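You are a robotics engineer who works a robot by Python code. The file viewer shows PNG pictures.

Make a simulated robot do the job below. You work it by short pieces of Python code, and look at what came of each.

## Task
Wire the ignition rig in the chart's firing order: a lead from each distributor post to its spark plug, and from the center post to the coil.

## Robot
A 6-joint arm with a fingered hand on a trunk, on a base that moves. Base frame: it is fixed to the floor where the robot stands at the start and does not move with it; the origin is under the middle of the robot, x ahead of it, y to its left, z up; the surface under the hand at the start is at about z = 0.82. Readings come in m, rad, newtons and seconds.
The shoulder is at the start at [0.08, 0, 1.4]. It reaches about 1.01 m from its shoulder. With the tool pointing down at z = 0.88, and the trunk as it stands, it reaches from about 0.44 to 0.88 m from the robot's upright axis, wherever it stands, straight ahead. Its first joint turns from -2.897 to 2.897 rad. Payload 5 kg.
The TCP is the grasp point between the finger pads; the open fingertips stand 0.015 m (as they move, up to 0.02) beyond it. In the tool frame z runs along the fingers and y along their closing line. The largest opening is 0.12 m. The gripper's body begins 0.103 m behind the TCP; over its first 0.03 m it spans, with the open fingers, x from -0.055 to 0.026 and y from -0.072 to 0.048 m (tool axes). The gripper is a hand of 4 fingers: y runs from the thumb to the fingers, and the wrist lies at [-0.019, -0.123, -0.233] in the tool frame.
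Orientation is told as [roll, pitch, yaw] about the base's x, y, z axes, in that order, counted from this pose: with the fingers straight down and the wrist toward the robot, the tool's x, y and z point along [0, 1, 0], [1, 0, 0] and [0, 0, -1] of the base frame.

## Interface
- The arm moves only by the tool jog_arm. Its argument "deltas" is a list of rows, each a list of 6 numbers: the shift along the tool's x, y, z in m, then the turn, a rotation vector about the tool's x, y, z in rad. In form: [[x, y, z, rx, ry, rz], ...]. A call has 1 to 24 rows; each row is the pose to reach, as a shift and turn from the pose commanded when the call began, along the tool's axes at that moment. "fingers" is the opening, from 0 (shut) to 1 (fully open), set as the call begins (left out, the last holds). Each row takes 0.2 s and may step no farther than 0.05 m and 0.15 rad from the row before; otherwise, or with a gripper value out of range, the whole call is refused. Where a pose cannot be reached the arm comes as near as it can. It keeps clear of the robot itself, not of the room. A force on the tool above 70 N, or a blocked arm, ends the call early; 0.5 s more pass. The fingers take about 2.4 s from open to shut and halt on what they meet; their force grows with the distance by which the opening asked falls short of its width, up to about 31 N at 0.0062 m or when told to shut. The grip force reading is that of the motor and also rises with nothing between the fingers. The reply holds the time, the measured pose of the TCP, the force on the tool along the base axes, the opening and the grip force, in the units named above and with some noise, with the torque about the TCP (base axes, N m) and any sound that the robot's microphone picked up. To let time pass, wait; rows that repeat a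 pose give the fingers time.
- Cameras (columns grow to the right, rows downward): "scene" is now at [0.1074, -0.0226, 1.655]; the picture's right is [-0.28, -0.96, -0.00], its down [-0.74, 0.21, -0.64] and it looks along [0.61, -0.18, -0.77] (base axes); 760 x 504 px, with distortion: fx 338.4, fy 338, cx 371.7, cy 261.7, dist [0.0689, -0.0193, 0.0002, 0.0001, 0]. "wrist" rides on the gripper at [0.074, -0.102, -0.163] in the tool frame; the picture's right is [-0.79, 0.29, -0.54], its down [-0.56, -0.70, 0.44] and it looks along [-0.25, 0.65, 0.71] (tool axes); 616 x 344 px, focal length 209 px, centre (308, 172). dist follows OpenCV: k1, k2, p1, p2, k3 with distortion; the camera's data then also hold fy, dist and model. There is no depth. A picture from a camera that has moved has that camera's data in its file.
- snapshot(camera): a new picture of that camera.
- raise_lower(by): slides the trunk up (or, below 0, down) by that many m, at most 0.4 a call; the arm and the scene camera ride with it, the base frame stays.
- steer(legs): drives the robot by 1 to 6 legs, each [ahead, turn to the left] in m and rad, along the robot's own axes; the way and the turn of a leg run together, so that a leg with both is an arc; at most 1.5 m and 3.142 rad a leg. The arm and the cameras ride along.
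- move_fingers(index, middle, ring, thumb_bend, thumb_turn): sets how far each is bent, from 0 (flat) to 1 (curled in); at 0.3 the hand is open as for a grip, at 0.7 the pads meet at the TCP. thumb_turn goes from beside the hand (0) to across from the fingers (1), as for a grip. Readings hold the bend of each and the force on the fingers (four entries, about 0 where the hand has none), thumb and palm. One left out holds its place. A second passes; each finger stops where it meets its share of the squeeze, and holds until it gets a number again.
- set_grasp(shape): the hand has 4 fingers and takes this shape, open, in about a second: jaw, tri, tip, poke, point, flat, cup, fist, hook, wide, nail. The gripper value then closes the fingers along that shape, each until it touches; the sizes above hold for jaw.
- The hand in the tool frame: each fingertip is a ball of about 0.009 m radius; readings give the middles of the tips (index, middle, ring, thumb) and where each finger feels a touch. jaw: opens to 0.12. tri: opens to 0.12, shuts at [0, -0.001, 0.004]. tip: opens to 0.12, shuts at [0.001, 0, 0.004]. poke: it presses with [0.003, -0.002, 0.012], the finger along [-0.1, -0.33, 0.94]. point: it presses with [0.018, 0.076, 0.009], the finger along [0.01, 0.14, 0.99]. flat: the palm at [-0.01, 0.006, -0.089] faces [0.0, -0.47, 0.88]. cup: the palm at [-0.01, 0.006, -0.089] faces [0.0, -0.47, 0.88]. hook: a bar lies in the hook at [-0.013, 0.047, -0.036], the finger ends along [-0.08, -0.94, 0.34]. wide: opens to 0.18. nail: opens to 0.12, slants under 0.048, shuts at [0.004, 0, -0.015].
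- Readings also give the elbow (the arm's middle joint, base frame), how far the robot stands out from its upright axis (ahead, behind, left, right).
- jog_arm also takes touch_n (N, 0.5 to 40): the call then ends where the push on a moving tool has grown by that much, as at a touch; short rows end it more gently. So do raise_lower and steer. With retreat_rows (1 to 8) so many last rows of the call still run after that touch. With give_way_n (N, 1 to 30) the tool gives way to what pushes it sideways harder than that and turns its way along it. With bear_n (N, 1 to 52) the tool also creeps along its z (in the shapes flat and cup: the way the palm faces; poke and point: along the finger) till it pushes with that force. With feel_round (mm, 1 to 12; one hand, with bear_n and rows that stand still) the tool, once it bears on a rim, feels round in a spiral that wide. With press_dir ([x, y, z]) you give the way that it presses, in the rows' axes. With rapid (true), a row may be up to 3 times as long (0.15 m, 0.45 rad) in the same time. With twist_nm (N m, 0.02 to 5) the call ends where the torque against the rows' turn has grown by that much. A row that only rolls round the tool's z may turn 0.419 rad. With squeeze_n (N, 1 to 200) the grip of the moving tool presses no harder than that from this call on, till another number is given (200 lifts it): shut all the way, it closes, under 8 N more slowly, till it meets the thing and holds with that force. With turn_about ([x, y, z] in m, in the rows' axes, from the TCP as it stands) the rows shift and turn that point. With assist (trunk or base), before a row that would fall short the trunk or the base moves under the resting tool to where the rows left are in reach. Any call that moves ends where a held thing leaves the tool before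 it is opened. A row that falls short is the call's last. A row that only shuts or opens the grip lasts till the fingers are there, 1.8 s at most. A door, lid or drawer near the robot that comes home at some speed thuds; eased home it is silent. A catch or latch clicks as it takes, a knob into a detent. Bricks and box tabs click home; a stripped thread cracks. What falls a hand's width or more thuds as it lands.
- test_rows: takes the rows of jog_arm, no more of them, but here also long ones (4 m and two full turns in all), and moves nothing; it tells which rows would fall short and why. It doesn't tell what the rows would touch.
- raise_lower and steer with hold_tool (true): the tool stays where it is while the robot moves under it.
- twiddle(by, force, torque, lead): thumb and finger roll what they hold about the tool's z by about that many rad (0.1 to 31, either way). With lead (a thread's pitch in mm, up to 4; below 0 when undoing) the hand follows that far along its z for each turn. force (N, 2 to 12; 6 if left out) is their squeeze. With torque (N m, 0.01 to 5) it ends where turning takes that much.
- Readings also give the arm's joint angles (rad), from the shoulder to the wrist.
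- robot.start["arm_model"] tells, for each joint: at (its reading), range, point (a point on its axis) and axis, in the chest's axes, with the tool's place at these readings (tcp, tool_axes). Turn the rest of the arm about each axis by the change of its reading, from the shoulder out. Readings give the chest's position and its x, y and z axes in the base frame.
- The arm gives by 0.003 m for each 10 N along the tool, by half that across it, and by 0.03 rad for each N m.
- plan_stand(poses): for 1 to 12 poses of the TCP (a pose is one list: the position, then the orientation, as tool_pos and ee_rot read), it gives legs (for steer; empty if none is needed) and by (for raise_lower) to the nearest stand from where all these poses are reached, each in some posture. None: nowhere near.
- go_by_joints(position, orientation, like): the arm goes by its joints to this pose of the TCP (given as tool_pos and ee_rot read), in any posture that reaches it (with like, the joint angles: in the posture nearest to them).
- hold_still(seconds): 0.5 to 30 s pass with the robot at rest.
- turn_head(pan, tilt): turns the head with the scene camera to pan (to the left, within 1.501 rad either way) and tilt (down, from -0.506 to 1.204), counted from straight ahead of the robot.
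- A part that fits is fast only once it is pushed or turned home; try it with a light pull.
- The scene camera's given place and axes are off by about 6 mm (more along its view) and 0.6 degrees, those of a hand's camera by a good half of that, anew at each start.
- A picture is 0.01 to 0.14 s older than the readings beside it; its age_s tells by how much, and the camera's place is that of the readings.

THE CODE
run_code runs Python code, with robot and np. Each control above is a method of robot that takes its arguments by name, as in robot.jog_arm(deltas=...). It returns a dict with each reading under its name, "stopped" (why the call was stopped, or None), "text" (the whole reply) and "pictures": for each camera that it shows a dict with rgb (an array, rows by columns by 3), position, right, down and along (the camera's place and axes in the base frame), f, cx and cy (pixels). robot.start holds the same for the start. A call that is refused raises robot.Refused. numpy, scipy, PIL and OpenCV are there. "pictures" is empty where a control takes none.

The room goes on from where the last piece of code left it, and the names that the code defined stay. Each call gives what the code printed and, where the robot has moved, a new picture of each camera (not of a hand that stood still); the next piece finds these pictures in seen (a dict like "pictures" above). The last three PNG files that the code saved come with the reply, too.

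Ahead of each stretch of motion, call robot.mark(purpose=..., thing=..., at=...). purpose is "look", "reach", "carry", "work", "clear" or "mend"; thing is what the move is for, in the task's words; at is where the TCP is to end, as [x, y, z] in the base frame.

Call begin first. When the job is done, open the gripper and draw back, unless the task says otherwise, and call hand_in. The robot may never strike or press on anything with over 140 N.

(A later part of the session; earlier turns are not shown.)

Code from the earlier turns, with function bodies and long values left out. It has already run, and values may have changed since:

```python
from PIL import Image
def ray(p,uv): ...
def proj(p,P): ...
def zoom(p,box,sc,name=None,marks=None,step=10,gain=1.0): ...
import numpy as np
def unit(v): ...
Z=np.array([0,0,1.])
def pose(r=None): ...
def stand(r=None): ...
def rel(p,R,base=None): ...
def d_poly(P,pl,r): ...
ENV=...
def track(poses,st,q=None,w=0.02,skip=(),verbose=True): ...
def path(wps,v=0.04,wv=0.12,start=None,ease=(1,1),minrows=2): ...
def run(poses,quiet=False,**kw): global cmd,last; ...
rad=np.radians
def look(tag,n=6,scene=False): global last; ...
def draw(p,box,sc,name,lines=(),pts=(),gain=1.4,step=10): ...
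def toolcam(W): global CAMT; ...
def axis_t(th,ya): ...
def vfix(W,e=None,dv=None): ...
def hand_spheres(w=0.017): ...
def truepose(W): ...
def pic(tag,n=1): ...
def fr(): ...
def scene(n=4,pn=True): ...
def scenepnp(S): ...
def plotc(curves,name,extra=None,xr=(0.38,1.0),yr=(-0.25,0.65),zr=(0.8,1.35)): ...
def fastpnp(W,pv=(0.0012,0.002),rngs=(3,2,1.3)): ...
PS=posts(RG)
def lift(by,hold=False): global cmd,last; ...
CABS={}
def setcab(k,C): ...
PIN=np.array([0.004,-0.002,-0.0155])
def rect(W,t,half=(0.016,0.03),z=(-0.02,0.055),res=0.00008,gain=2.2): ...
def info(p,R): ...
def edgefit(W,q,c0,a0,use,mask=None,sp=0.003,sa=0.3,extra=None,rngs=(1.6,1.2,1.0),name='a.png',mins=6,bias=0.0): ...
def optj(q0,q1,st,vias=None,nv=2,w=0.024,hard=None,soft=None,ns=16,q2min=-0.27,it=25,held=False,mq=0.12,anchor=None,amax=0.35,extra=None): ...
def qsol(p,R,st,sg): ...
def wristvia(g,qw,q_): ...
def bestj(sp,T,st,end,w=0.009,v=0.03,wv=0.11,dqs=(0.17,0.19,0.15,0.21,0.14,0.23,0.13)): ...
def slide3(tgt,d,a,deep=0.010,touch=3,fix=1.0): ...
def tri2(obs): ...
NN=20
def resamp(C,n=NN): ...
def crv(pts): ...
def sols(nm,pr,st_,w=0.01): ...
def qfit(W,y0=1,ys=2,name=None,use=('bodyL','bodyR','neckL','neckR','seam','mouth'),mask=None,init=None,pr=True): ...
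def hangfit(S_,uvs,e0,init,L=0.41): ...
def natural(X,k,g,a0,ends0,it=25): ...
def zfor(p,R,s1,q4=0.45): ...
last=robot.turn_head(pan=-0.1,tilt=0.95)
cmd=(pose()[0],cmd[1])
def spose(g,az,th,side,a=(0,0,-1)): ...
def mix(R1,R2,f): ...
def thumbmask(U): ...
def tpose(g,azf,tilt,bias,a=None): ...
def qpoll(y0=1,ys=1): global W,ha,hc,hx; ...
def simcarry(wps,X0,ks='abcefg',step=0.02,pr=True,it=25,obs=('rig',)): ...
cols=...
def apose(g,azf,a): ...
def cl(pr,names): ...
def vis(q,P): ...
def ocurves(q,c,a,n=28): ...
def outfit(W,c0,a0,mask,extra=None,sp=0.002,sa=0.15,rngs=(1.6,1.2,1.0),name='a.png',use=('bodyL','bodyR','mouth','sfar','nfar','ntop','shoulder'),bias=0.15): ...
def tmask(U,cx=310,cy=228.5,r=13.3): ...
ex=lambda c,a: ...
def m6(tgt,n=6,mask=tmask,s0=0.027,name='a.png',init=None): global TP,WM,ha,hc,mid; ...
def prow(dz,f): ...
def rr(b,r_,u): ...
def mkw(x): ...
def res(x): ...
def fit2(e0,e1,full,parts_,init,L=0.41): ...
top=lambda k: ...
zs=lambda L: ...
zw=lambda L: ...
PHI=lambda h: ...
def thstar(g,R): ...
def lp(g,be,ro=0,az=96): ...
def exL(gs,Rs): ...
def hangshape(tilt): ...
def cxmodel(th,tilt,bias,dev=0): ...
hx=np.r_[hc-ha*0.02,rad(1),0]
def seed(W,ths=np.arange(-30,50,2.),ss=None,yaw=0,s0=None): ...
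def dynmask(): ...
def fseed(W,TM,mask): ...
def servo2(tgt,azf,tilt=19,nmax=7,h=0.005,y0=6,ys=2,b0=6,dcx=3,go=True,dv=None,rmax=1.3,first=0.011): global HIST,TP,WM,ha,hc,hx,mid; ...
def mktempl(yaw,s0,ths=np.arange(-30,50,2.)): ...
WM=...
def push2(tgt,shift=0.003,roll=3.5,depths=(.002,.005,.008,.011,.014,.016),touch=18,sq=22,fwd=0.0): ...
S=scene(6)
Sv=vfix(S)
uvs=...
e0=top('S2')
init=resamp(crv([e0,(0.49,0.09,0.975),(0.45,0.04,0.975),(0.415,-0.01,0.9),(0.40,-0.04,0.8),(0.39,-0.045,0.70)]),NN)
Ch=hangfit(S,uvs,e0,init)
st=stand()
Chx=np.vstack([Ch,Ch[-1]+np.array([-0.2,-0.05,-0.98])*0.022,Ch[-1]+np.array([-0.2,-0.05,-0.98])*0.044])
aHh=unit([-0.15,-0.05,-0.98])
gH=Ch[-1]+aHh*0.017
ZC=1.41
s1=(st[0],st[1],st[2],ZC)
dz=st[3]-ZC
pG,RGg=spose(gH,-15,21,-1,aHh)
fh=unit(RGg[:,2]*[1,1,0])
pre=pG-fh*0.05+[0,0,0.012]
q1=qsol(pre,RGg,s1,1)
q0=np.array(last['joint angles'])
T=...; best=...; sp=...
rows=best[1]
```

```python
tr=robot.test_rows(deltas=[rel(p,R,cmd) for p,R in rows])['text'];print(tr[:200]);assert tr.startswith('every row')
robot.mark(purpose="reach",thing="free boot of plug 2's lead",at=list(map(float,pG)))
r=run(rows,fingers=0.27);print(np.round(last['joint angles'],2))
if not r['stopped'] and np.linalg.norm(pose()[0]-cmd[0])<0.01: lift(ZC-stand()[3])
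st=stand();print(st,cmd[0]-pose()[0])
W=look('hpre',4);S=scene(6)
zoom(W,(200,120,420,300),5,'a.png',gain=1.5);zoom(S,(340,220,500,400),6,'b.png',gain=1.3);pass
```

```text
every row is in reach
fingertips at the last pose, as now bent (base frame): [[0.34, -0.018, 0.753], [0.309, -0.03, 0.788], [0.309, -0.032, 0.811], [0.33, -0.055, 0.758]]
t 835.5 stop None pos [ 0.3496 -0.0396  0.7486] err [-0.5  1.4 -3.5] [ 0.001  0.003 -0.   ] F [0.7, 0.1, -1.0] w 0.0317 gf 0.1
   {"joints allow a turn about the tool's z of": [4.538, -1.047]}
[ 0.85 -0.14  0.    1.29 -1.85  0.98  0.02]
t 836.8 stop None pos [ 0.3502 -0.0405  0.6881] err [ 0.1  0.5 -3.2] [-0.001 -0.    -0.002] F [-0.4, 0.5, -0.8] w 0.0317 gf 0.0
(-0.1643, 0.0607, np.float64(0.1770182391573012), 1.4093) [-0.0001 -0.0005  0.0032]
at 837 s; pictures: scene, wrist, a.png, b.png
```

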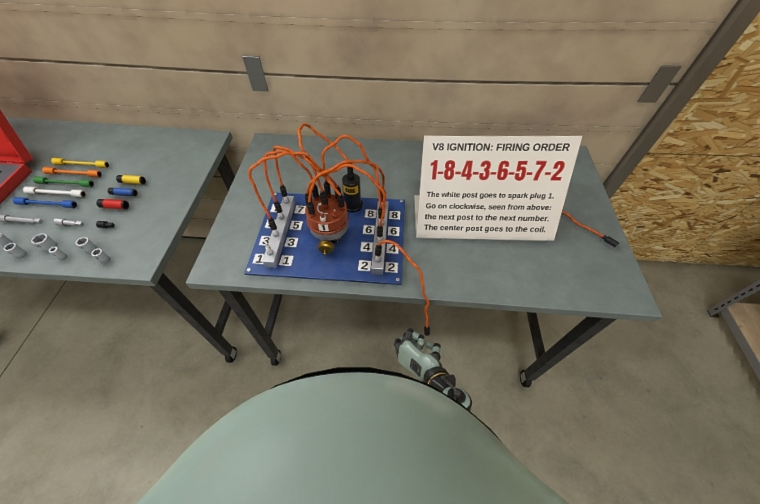

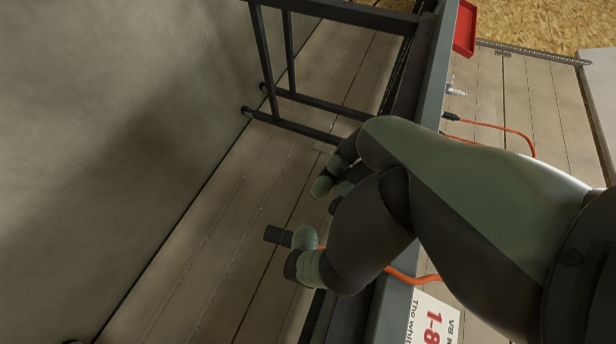

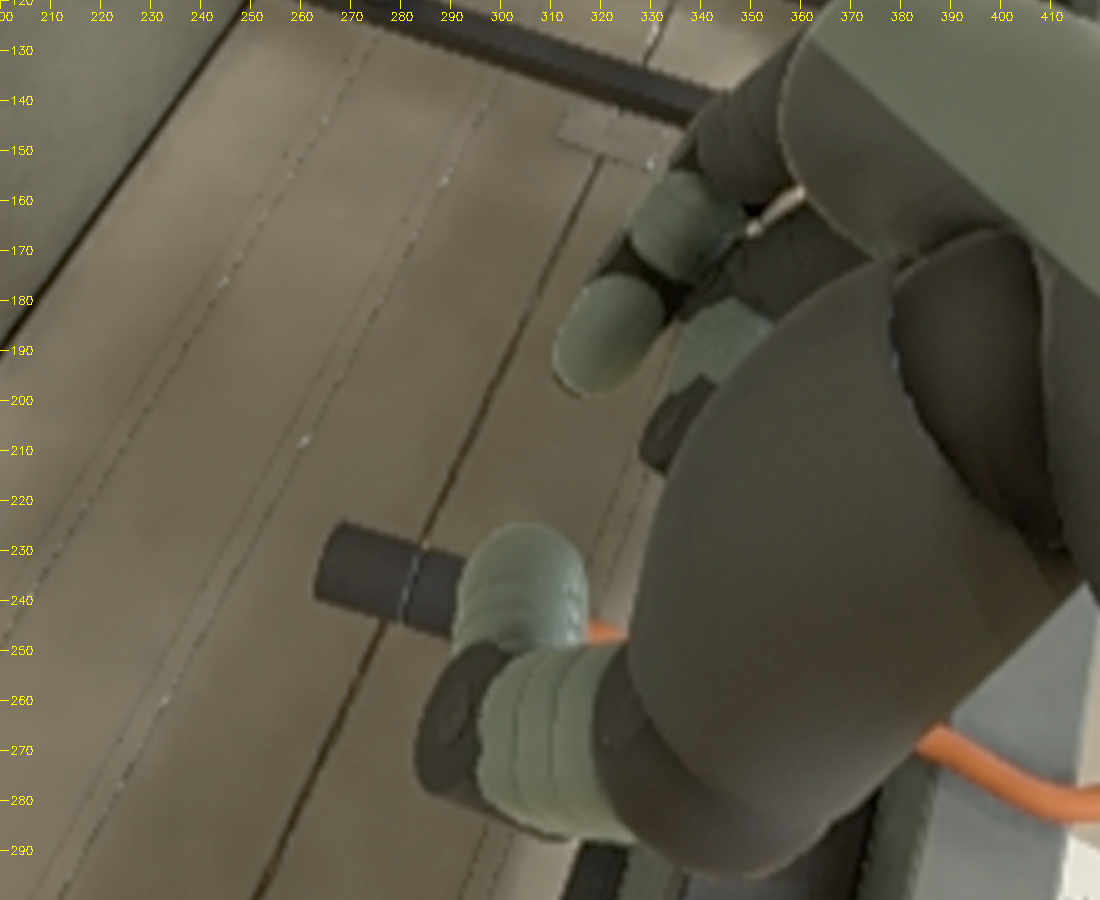

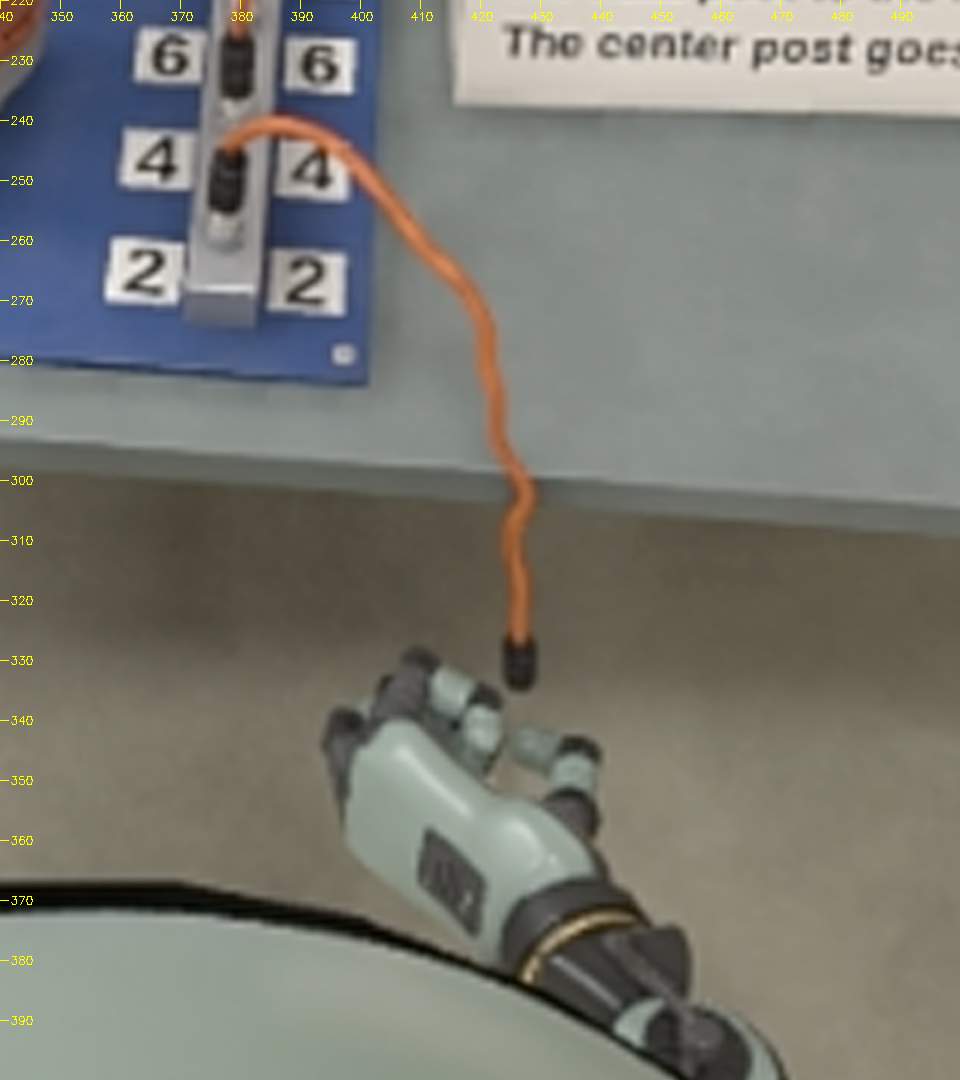

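```python
scenepnp(S);Sv=vfix(S);W['dv']=np.zeros(6);Wv=vfix(W);TP=truepose(W)
m_,e_=tri2([(Wv,(265.7,231.8)),(Sv,(426.8,333.0))]);print(m_,e_)
n_,e2=tri2([(Wv,(299,241.5)),(Sv,(426.5,326.5))]);print(n_,e2,unit(m_-n_),np.linalg.norm(m_-n_))
mk_=lambda U:U[:,0]>290
cG,aG=edgefit(W,Wv,m_,unit(m_-n_),('bodyL','bodyR','seam','mouth'),sp=0.004,sa=0.2,mask=mk_,extra=lambda c,a:list((proj(Sv,c)-(426.8,333.0))/0.3)+list((proj(Sv,c-a*0.043)-(426.5,326.5))/0.3))
ft=np.array(last['fingertips']);FT=TP[0]+ft@TP[1].T
Image.fromarray(draw(S,(400,315,450,360),18,None,pts=[(proj(Sv,FT),(255,0,0)),(proj(Sv,[cG,cG-aG*0.043]),(0,255,0))],gain=1.5,step=5)).save('b.png')
```

```text
[ 0.3844 -0.0606  0.6492] [array([-0. ,  0.1]), array([-0.,  0.])]
[ 0.3893 -0.0552  0.6866] [array([-0.,  0.]), array([-0.,  0.])] [-0.1295 -0.1405 -0.9816] 0.038072244800219965
mouth [384.6 -60.5 649.2] axis [-0.053 -0.118 -0.992] sd [0.7 0.1 0.2] [0.4 1.2] {'bodyL': (15, 0.07), 'bodyR': (17, 0.04), 'seam': (10, 0.06), 'mouth': (11, -0.04)}
at 837 s; pictures: a.png, b.png
```

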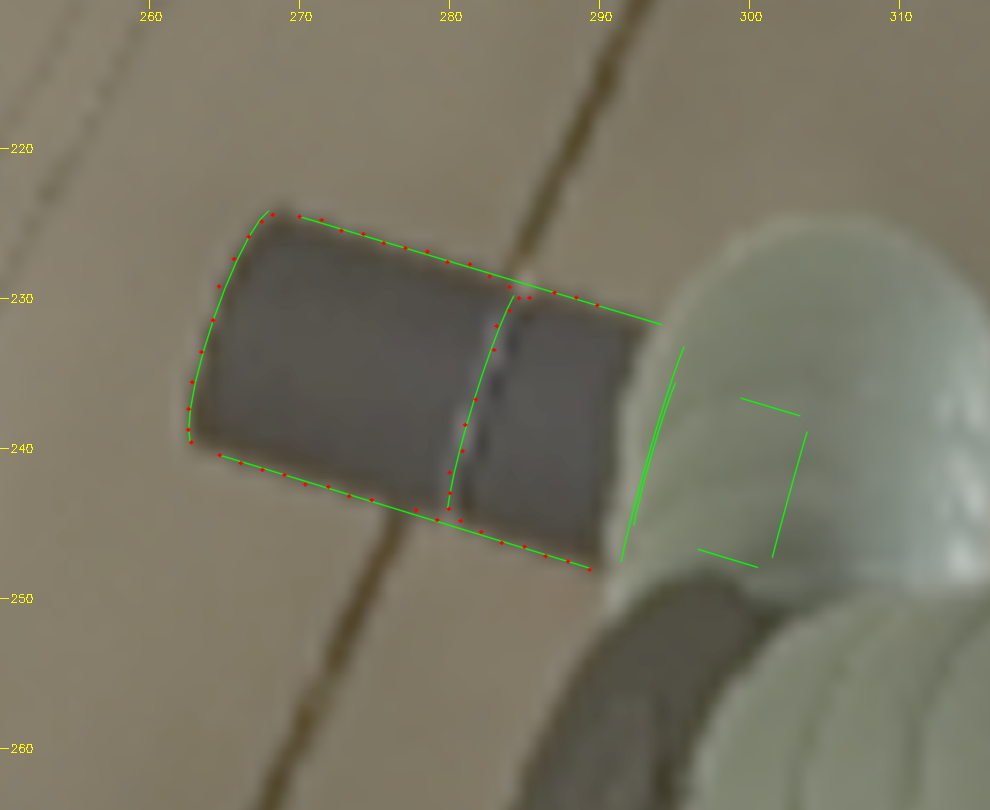

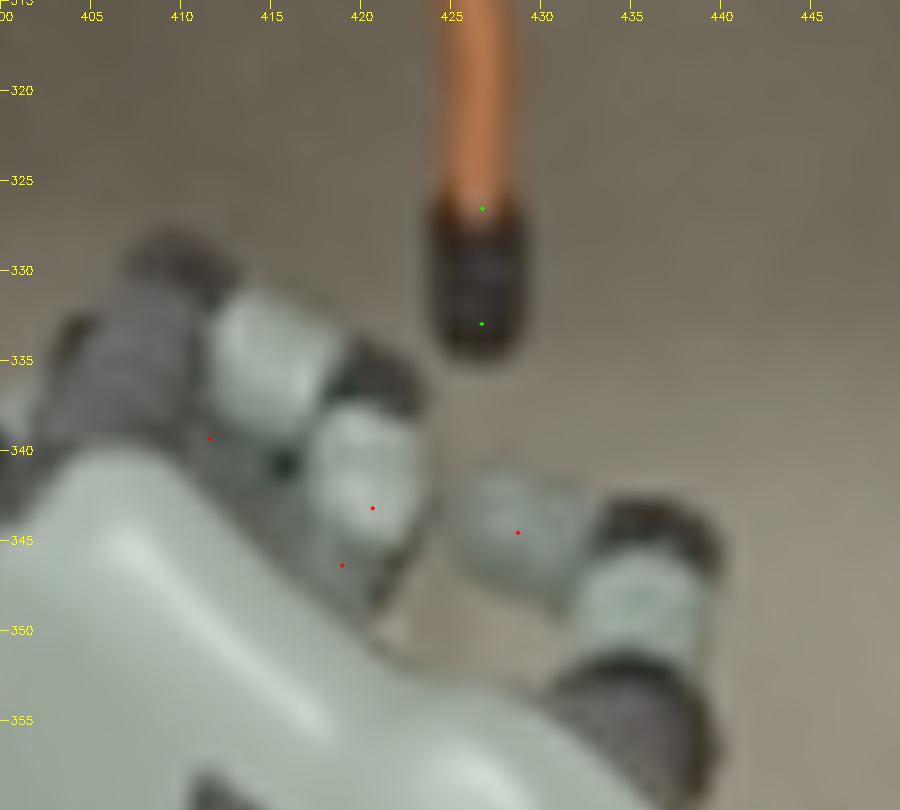

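```python
ENV.pop('cab_h',None);aG=unit(aG+[-0.02,0,0]);gG=cG-aG*0.026;PCg=np.array([0.0038,-0.0012,-0.0152])
_,Rg=spose(gG,-15,20,-1,aG);off=TP[0]+TP[1]@PCg-(cmd[0]+cmd[1]@PCg);print(off)
nn_=unit(Rg[:,2]-aG*(Rg[:,2]@aG));pg=gG-off*[1,1,0.5]-Rg@PCg-nn_*0.001
rows=path([(pg-nn_*0.02+[0,0,0.002],Rg),(pg,Rg)],v=0.013);track(rows,st,w=0.03)
r=run(rows)
W=look('hat',4);W['dv']=np.zeros(6);TP=truepose(W);mk_=dynmask()
c0=TP[1].T@(cG-TP[0]);a0=TP[1].T@aG;print('prior in tool',np.round((c0-a0*0.026)*1000,1))
ct,at=edgefit(W,toolcam(W),c0,a0,('bodyL','bodyR','neckL','neckR','seam','mouth'),sp=0.0015,sa=0.04,mask=mk_,rngs=(2.5,1.5,1.0))
s_=(ct-PCg)@at;print('tool',np.round((ct-at*s_)*1000,1),'s',s_,'th',np.degrees(np.arctan2(at[2],at[0])),at)
```

```text
[-0.0011  0.0024 -0.0011]
rows 7 joint margin 0.19 (2, 1) max dq 0.09 end q [ 0.81  0.02  0.    1.01 -1.67  0.91 -0.27] 
 clear [(0.0543, 'table', 'palm', 6), (0.1041, 'board', 'palm', 6), (0.1534, 'rig', 'palm', 6), (0.2547, 'foot', 'curl', 6), (0.2552, 'chart', 'curl', 6), (0.3019, 'cab_f', 'palm', 6)]
t 838.5 stop None pos [ 0.4007 -0.0607  0.6702] err [-1.1  2.  -3. ] [-0.004  0.003  0.002] F [1.0, 0.6, -0.6] w 0.0317 gf 0.0
   {"joints allow a turn about the tool's z of": [0.698, -1.047]}
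prior in tool [  2.   -0.9 -15.9]
mouth [26.5 -1.9 -6.6] axis [ 0.943 -0.007  0.334] sd [0.2 0.4 0.6] [0.5 1.5] {'bodyL': (18, 0.07), 'bodyR': (18, 0.08), 'neckL': (2, 0.6), 'neckR': (2, 0.26), 'seam': (10, 0.47), 'mouth': (10, -0.1)}
tool [  3.6  -1.7 -14.7] s 0.024272281490978816 th 19.5039317634938 [ 0.9426 -0.0074  0.3339]
at 839 s; pictures: scene, wrist, a.png
```

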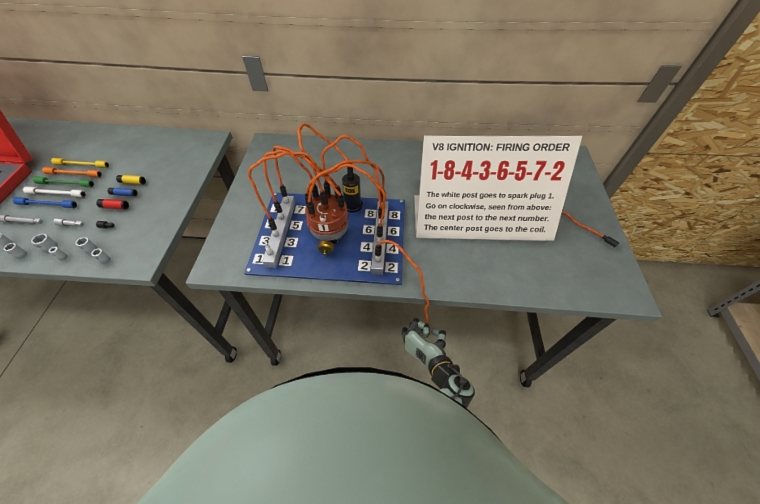

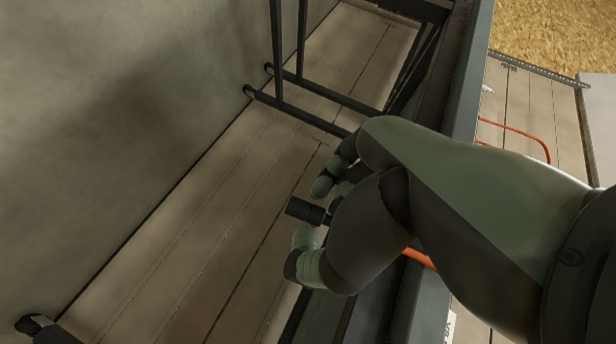

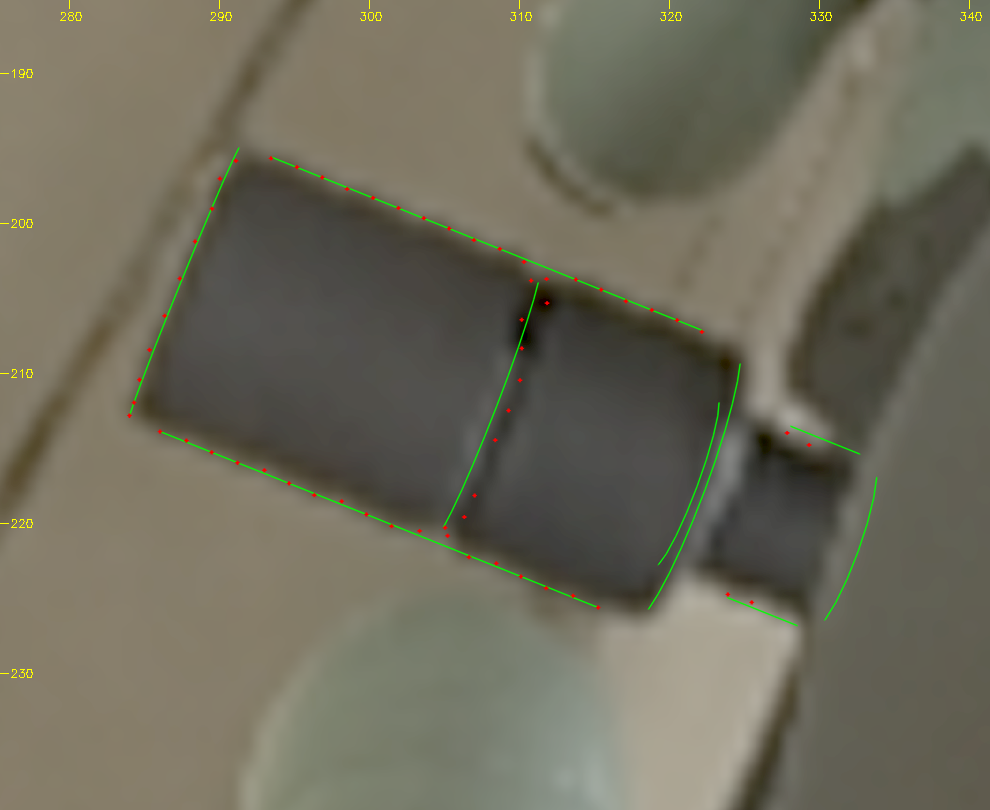

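```python
p0,Rk=cmd;pn=p0+Rk@(-at*0.0027+np.cross(at,[0,1,0])*0.0005)
r=run([(pn,Rk)]*7,fingers=0,squeeze_n=8);fr()
ft=np.array(last['fingertips']);mid=(ft[0]*10.5+ft[3]*9)/19.5;print(mid);AXP=np.array([0.0040,mid[1]+0.0005,-0.0152])
W=look('hcl',4);W['dv']=np.zeros(6);TP=truepose(W);mk_=dynmask();hc,ha=qfit(W,0,3,mask=mk_,init=(AXP+at*0.026,at),name='a.png');print(info(*cmd))
```

```text
t 840.4 stop None pos [ 0.4012 -0.0606  0.6732] err [-1.3  1.9 -2.6] [-0.004  0.005  0.002] F [-0.3, -0.1, 1.0] w 0.0116 gf 8.3
   {'mean force': [-0.1, -0.01, -0.1], 'touch': [[0.0048, 0.007, -0.0161], None, None, [0.0033, -0.0102, -0.0157]], "joints allow a turn about the tool's z of": [0.698, -1.047]}
  fingers [6.3, 0.0, 0.0, 0.1, 6.3, 0.0] [0.0043, 0.0127, -0.0148] [0.0022, -0.018, -0.0168] [[0.0048, 0.007, -0.0161], None, None, [0.0033, -0.0102, -0.0157]]
[ 0.0033 -0.0015 -0.0157]
theta 17.6 yaw -4.4 s 27.2 off [-0.4 -0.2  1.1] mouth [29.4 -3.3 -5.9]
boot azm -126 tilt 13 | fingers az -18 down 22
at 840 s; pictures: scene, wrist, a.png
```

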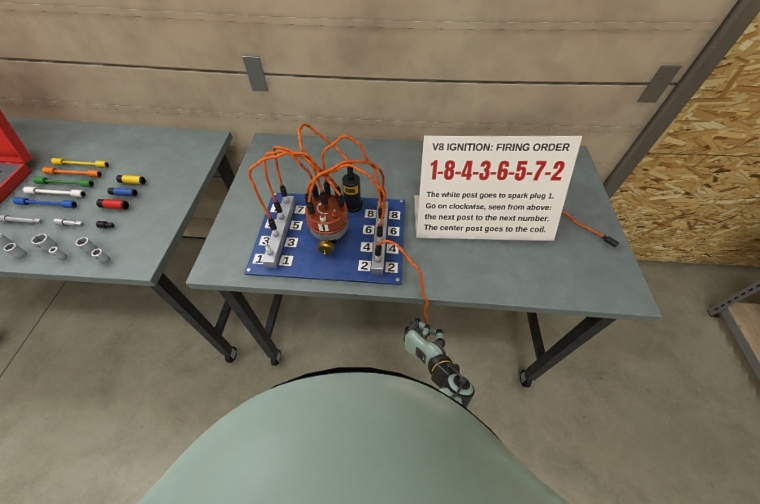

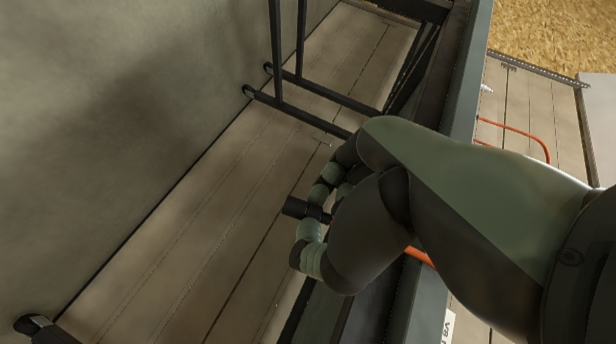

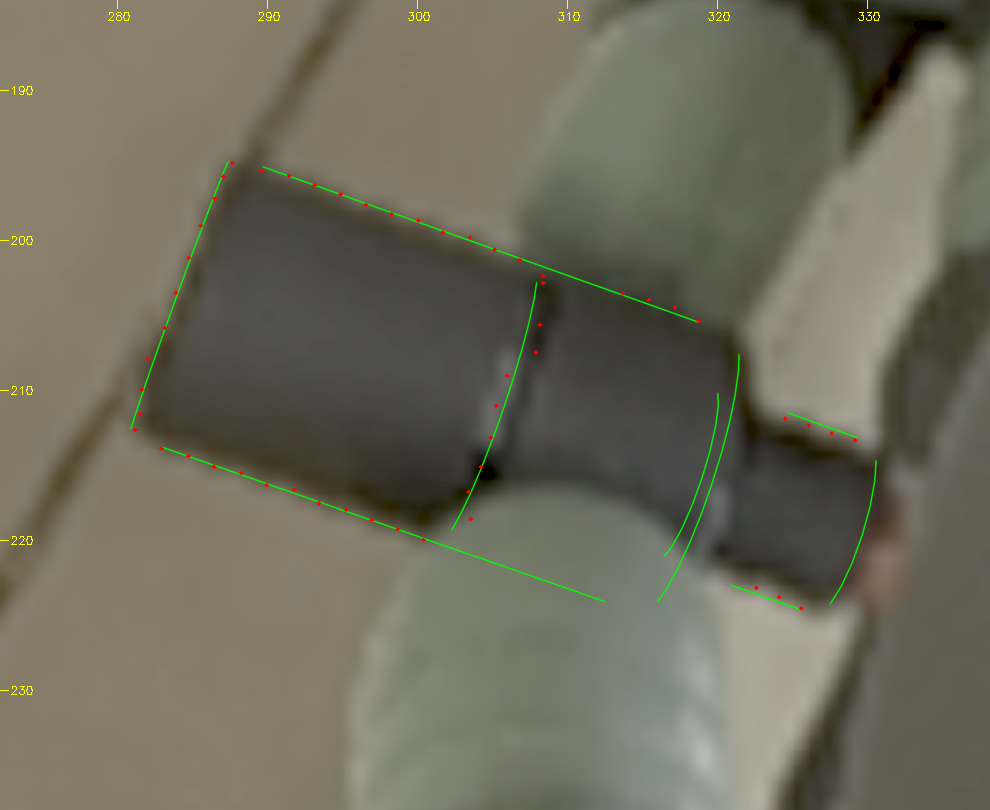

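```python
ha=axis_t(rad(19),rad(-2));AXP=np.array([0.0038,-0.0012,-0.0146]);hc=AXP+ha*0.0272;st=stand()
g0=TP[0]+TP[1]@AXP;a0=TP[1]@ha
X0={k:resamp(CABS[k],NN) for k in 'fg'};X0['h']=resamp(np.vstack([Ch[:-1],g0-a0*0.016]),NN)
def evalc(wps,X0,ks,st,v=0.03,wv=0.11):
    o=simcarry(wps,X0,ks=ks,obs=('rig','table'));S_,N=hand_spheres(0.009);out=[]
    for w_,X in zip(wps[1:],o):
        p,R=apose(*w_);P=p+S_[:,:3]@R.T;dd=d_poly(P,X[ks[-1]][:-2],0.0035)-S_[:,3];out.append((N[dd.argmin()],round(float(dd.min())*1000)))
    print(out);rows=path([apose(*w_) for w_ in wps[1:]],v=v,wv=wv);return o,rows,track(rows,st,w=0.009)
wH=[(g0,-16,a0),((0.365,-0.045,0.73),-15,(-0.1,-0.1,-1)),((0.36,0.0,0.85),-12,(-0.1,-0.1,-1)),((0.40,0.12,0.96),-8,(-0.1,0.05,-1)),((0.48,0.21,1.03),-3,(0,0.2,-1)),((0.555,0.232,1.04),0,(0.06,0.12,-1)),((0.578,0.231,1.022),0,(0.0,0.0,-1))]
oH,rows,k=evalc(wH,X0,'fgh',st)
plotc([(oH[-1][k],cols[k]) for k in oH[-1]]+[(o['h'],(255,200,250)) for o in oH[:-1]],'a.png',xr=(0.3,0.8),yr=(-0.15,0.45),zr=(0.7,1.25))
```

```text
[ 0.365 -0.045  0.73 ] az -15.0 a [-0.1  -0.1  -0.99] My -0.3 Mn -0.8 top z 0.995
[0.36 0.   0.85] az -12.0 a [-0.1  -0.1  -0.99] My -3.2 Mn -3.7 top z 1.059
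[0.4  0.12 0.96] az -8.0 a [-0.1   0.05 -0.99] My -4.6 Mn -0.3 top z 1.125
[0.48 0.21 1.03] az -3.0 a [ 0.    0.2  -0.98] My 0.5 Mn -1.3 top z 1.152
[0.555 0.232 1.04 ] az 0.0 a [ 0.06  0.12 -0.99] My -1.4 Mn -3.7 top z 1.156
[0.578 0.231 1.022] az 0.0 a [ 0.  0. -1.] My -2.1 Mn -3.7 top z 1.147
[('curl', 7), ('curl', 6), ('curl', 5), ('curl', 8), ('curl', 7), ('curl', 6)]
rows 23 joint margin -0.01 (8, 1) max dq 0.15 end q [ 0.1   0.24  0.    1.71 -2.33  0.85  1.03] 
 clear [(0.0093, 'cab_g', 'curl', 22), (0.0207, 'rig', 'index', 22), (0.0225, 'cab_f', 'curl', 22), (0.0238, 'cab_e', 'ttip', 22), (0.0257, 'cab_a', 'index', 22), (0.038, 'table', 'index', 4)]
at 840 s; pictures: a.png
```

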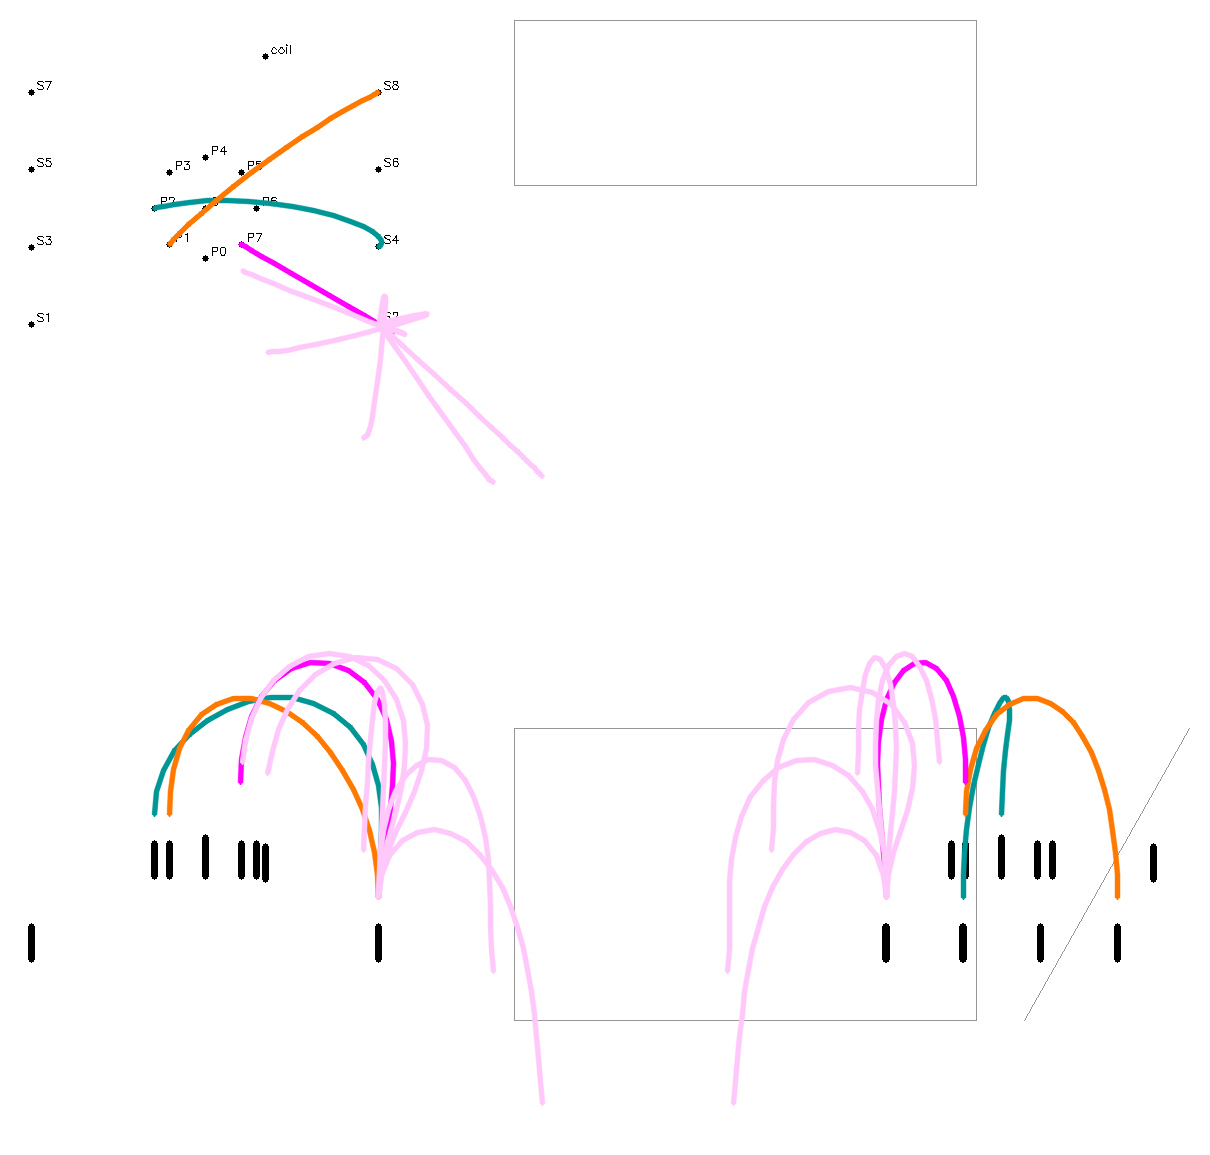

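```python
wH=[(g0,-16,a0),((0.372,-0.045,0.73),-14,(-0.08,-0.1,-1)),((0.378,0.0,0.85),-9,(0.04,-0.04,-1)),((0.43,0.135,0.965),-4,(0.1,0.1,-1)),((0.49,0.21,1.03),-1,(0,0.2,-1)),((0.555,0.23,1.04),1,(0.06,0.12,-1)),((0.5775,0.2305,1.021),2,(0.0,0.0,-1))]
oH,rows,k=evalc(wH,X0,'fgh',st)
assert k['margin']>0.03 and k['worst'][0][0]>0.005 and len(rows)<=24
robot.mark(purpose="carry",thing="free boot of plug 2's lead to its post",at=list(map(float,rows[-1][0])))
r=run(rows,fingers=0,squeeze_n=19);fr()
S_EXP=0.027;TM=mktempl(0,0.027,np.arange(-10,50,2.))
def m7(tgt,n=3,y0=0,ys=3,name='a.png',dv=None):
    global hc,ha,hx,TP,WM,mid
    W=look('m7'+tgt,n);WM=W;W['dv']=np.zeros(6) if dv is None else dv.copy();nn=fastpnp(W,rngs=(4,3,2,1.3));TP=truepose(W);mid=AXP.copy();mk_=dynmask();hc,ha=qfit(W,y0,ys,name=name,mask=mk_,init=fseed(W,TM,mk_))
    a=TP[1]@ha;d=TP[0]+TP[1]@hc-PS[tgt];los=unit((PS[tgt]-vfix(W)['position'])*[1,1,0])
    print('pnp',nn,'true-cmd',np.round((TP[0]-cmd[0])*1000,1),'true-read',np.round((TP[0]-pose()[0])*1000,1),'| mouth-tip',np.round(d*1000,1),'lat %.1f along %.1f'%(d@np.cross(los,Z)*1000,d@los*1000),'axis',np.round(a,2),'tilt %.1f'%np.degrees(np.arccos(-a[2])))
    Image.fromarray(rect(W,PS[tgt],z=(-0.03,0.05))).save('c.png');return d,a
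d,a=m7('P7')
```

```text
[ 0.372 -0.045  0.73 ] az -14.0 a [-0.08 -0.1  -0.99] My -0.4 Mn -1.1 top z 0.996
[0.378 0.    0.85 ] az -9.0 a [ 0.04 -0.04 -1.  ] My -2.7 Mn -3.1 top z 1.059
[0.43  0.135 0.965] az -4.0 a [ 0.1   0.1  -0.99] My -3.6 Mn 0.7 top z 1.128
[0.49 0.21 1.03] az -1.0 a [ 0.    0.2  -0.98] My 0.2 Mn -1.2 top z 1.152
[0.555 0.23  1.04 ] az 1.0 a [ 0.06  0.12 -0.99] My -1.4 Mn -3.6 top z 1.156
[0.578 0.23  1.021] az 2.0 a [ 0.  0. -1.] My -2.2 Mn -3.5 top z 1.147
[('curl', 7), ('curl', 6), ('curl', 6), ('curl', 8), ('curl', 7), ('curl', 6)]
rows 22 joint margin 0.04 (9, 1) max dq 0.14 end q [ 0.12  0.25  0.    1.69 -2.28  0.88  0.99] 
 clear [(0.0114, 'cab_g', 'curl', 21), (0.0218, 'rig', 'index', 21), (0.0237, 'cab_e', 'ttip', 21), (0.0245, 'cab_f', 'curl', 21), (0.0257, 'table', 'index', 5), (0.0268, 'cab_a', 'index', 21)]
t 845.4 stop None pos [0.5889 0.234  1.0192] err [-3.6  1.9 -0.7] [0.    0.    0.005] F [-0.4, -0.8, 0.7] w 0.0095 gf 18.9
   {'touch': [[0.0045, 0.0058, -0.0149], None, None, [0.0037, -0.011, -0.0163]], "joints allow a turn about the tool's z of": [0.873, -0.873]}
  fingers [17.4, 0.0, 0.0, 0.0, 18.0, 0.0] [0.0052, 0.0111, -0.0146] [0.0037, -0.0191, -0.0177] [[0.0045, 0.0058, -0.0149], None, None, [0.0037, -0.011, -0.0163]]
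theta 27.2 yaw -2.0 s 26.4 off [-0.2 -0.4  0.3] mouth [27.1 -2.5 -2.3]
pnp (122, 0.21416105928832527) true-cmd [-2.2  1.8 -0.6] true-read [ 1.5 -0.1  0.1] | mouth-tip [ 1.4  1.2 11.3] lat -0.3 along 1.8 axis [ 0.14  0.   -0.99] tilt 8.3
at 845 s; pictures: scene, wrist, a.png, c.png
```

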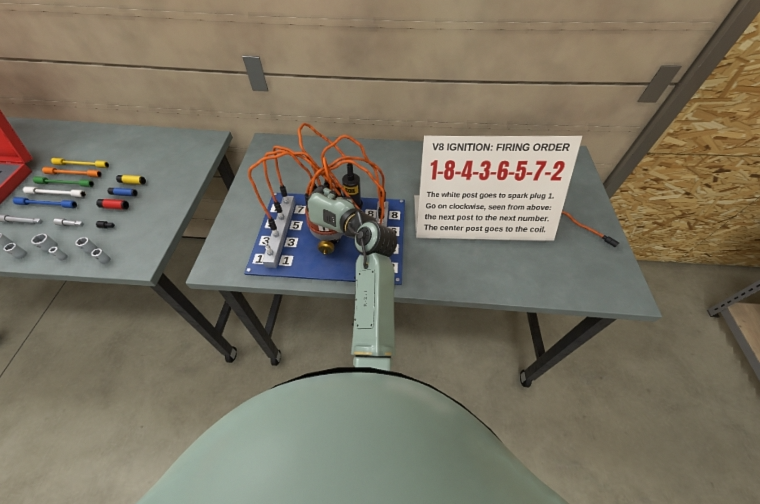

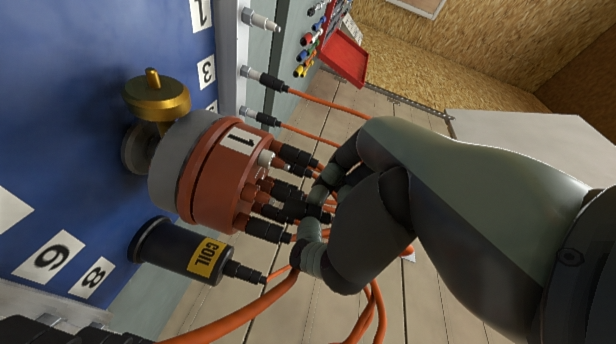

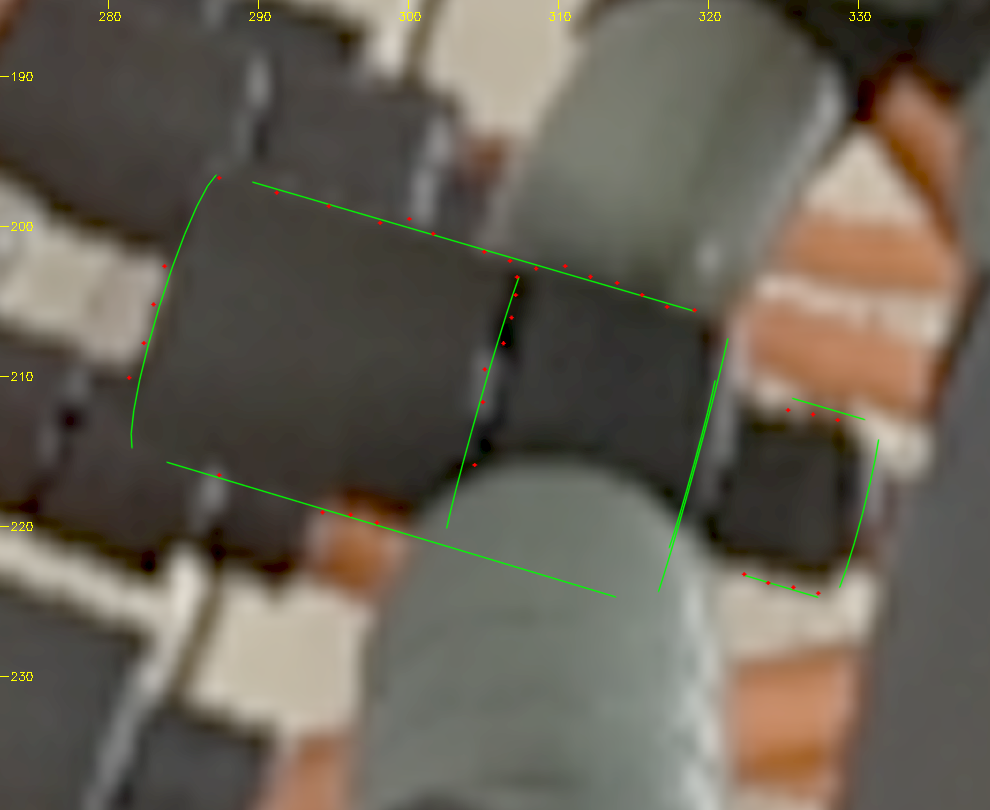

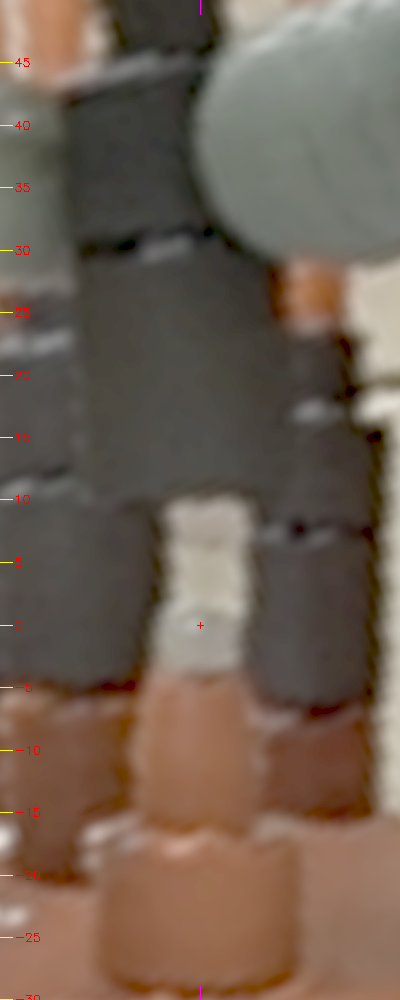

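```python
los=unit((PS['P7']-vfix(WM)['position'])*[1,1,0]);print(los)
d2=d-los*0.0014;a2=unit(a-los*0.04)
r=slide3('P7',d2,a2);print(r['stopped']);d,a=m7('P7',dv=WM['dv'])
```

```text
[ 0.8512  0.5248 -0.    ]
t 847.7 stop stopped in row 8: the force on the tool changed by as much as was asked; the commanded pose now lies on the row's line, as far along as the tool got pos [0.5929 0.2325 0.9976] err [0. 0. 0.] [0. 0. 0.] F [0.2, -0.1, -0.4] w 0.0096 gf 19.2
   {'touch': [[0.0054, 0.0059, -0.0144], None, None, [0.0031, -0.0107, -0.0165]], "joints allow a turn about the tool's z of": [0.873, -0.873], 'stopped in row 8': "the force on the tool changed by as much as was asked; the commanded pose now lies on the row's line, as far along as the tool got"}
stopped in row 8: the force on the tool changed by as much as was asked; the commanded pose now lies on the row's line, as far along as the tool got
theta -11.0 yaw -0.4 s 26.3 off [-0.1  0.3 -0.7] mouth [ 29.5  -1.1 -20.4]
pnp (131, 0.1977558130624653) true-cmd [1.1 1.5 1. ] true-read [1.1 1.5 1. ] | mouth-tip [-15.2   2.5  -2.4] lat -10.1 along -11.6 axis [-0.59  0.02 -0.8 ] tilt 36.4
at 848 s; pictures: scene, wrist, a.png, c.png
```

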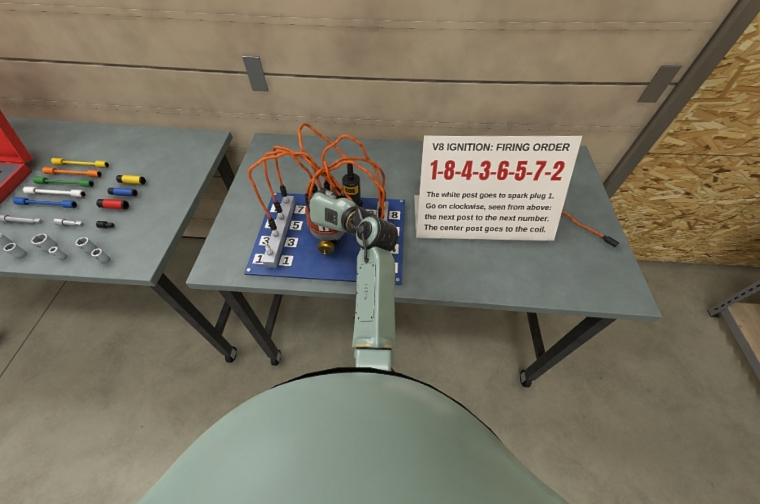

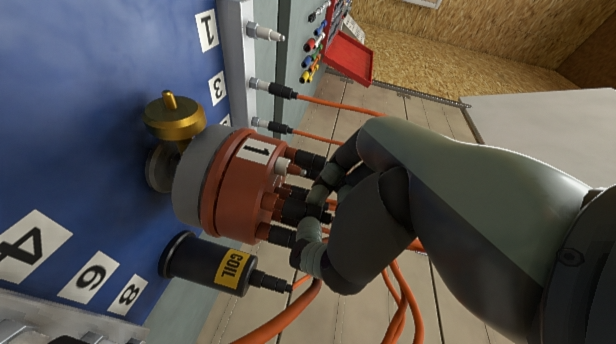

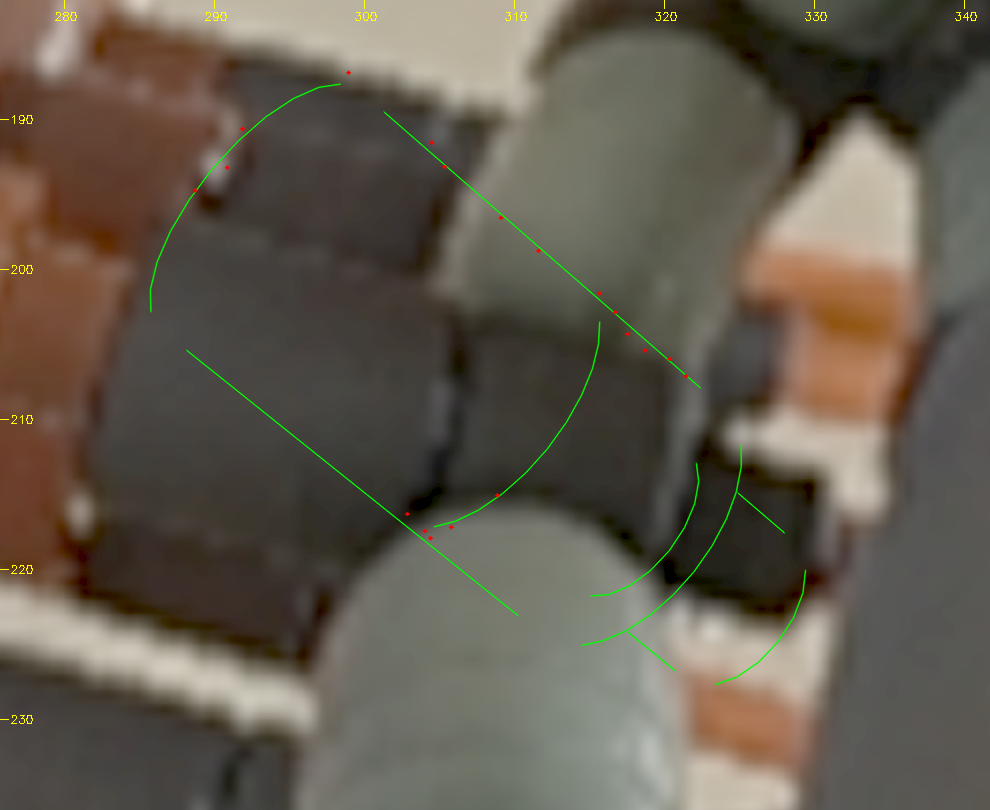

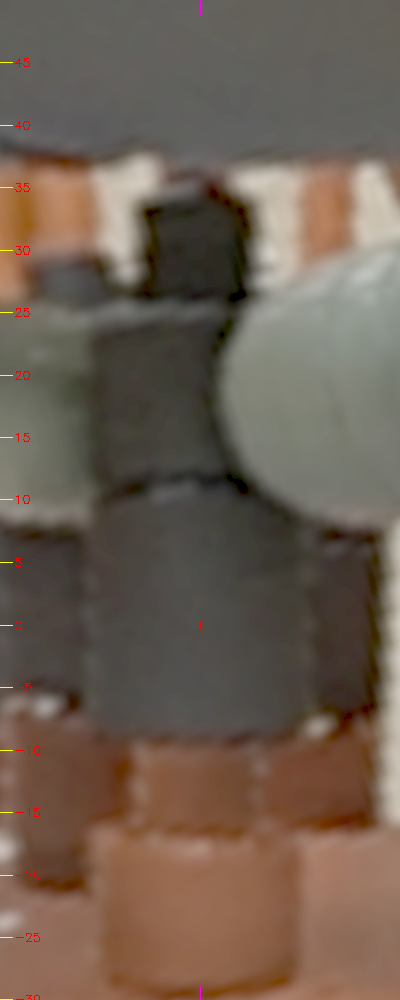

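```python
ha=axis_t(rad(27),0);hc=AXP+ha*0.0265;dv=WM['dv'].copy()
r=push2('P7',shift=0.0028,roll=3.5,depths=(.002,.005,.008,.011,.014,.016))
W=pic('p7post',3);W['dv']=dv.copy();fastpnp(W);Image.fromarray(rect(W,PS['P7'],z=(-0.035,0.05))).save('a.png')
```

```text
t 849.3 stop None pos [0.5921 0.2322 0.9899] err [-0.9  2.3  8.2] [ 0.007 -0.003 -0.   ] F [-0.6, 3.2, 12.7] w 0.0091 gf 21.8
   {'touch': [[0.0064, 0.0067, -0.0154], None, None, [0.0012, -0.0091, -0.0167]], "joints allow a turn about the tool's z of": [0.873, -1.047], 'heard': 'snap'}
  fingers [22.4, 0.1, 0.0, 0.0, 19.9, 0.1] [0.0069, 0.0122, -0.0151] [0.0003, -0.0161, -0.0175] [[0.0064, 0.0067, -0.0154], None, None, [0.0012, -0.0091, -0.0167]]
HEARD ['heard: snap']
at 849 s; pictures: scene, wrist, a.png
```

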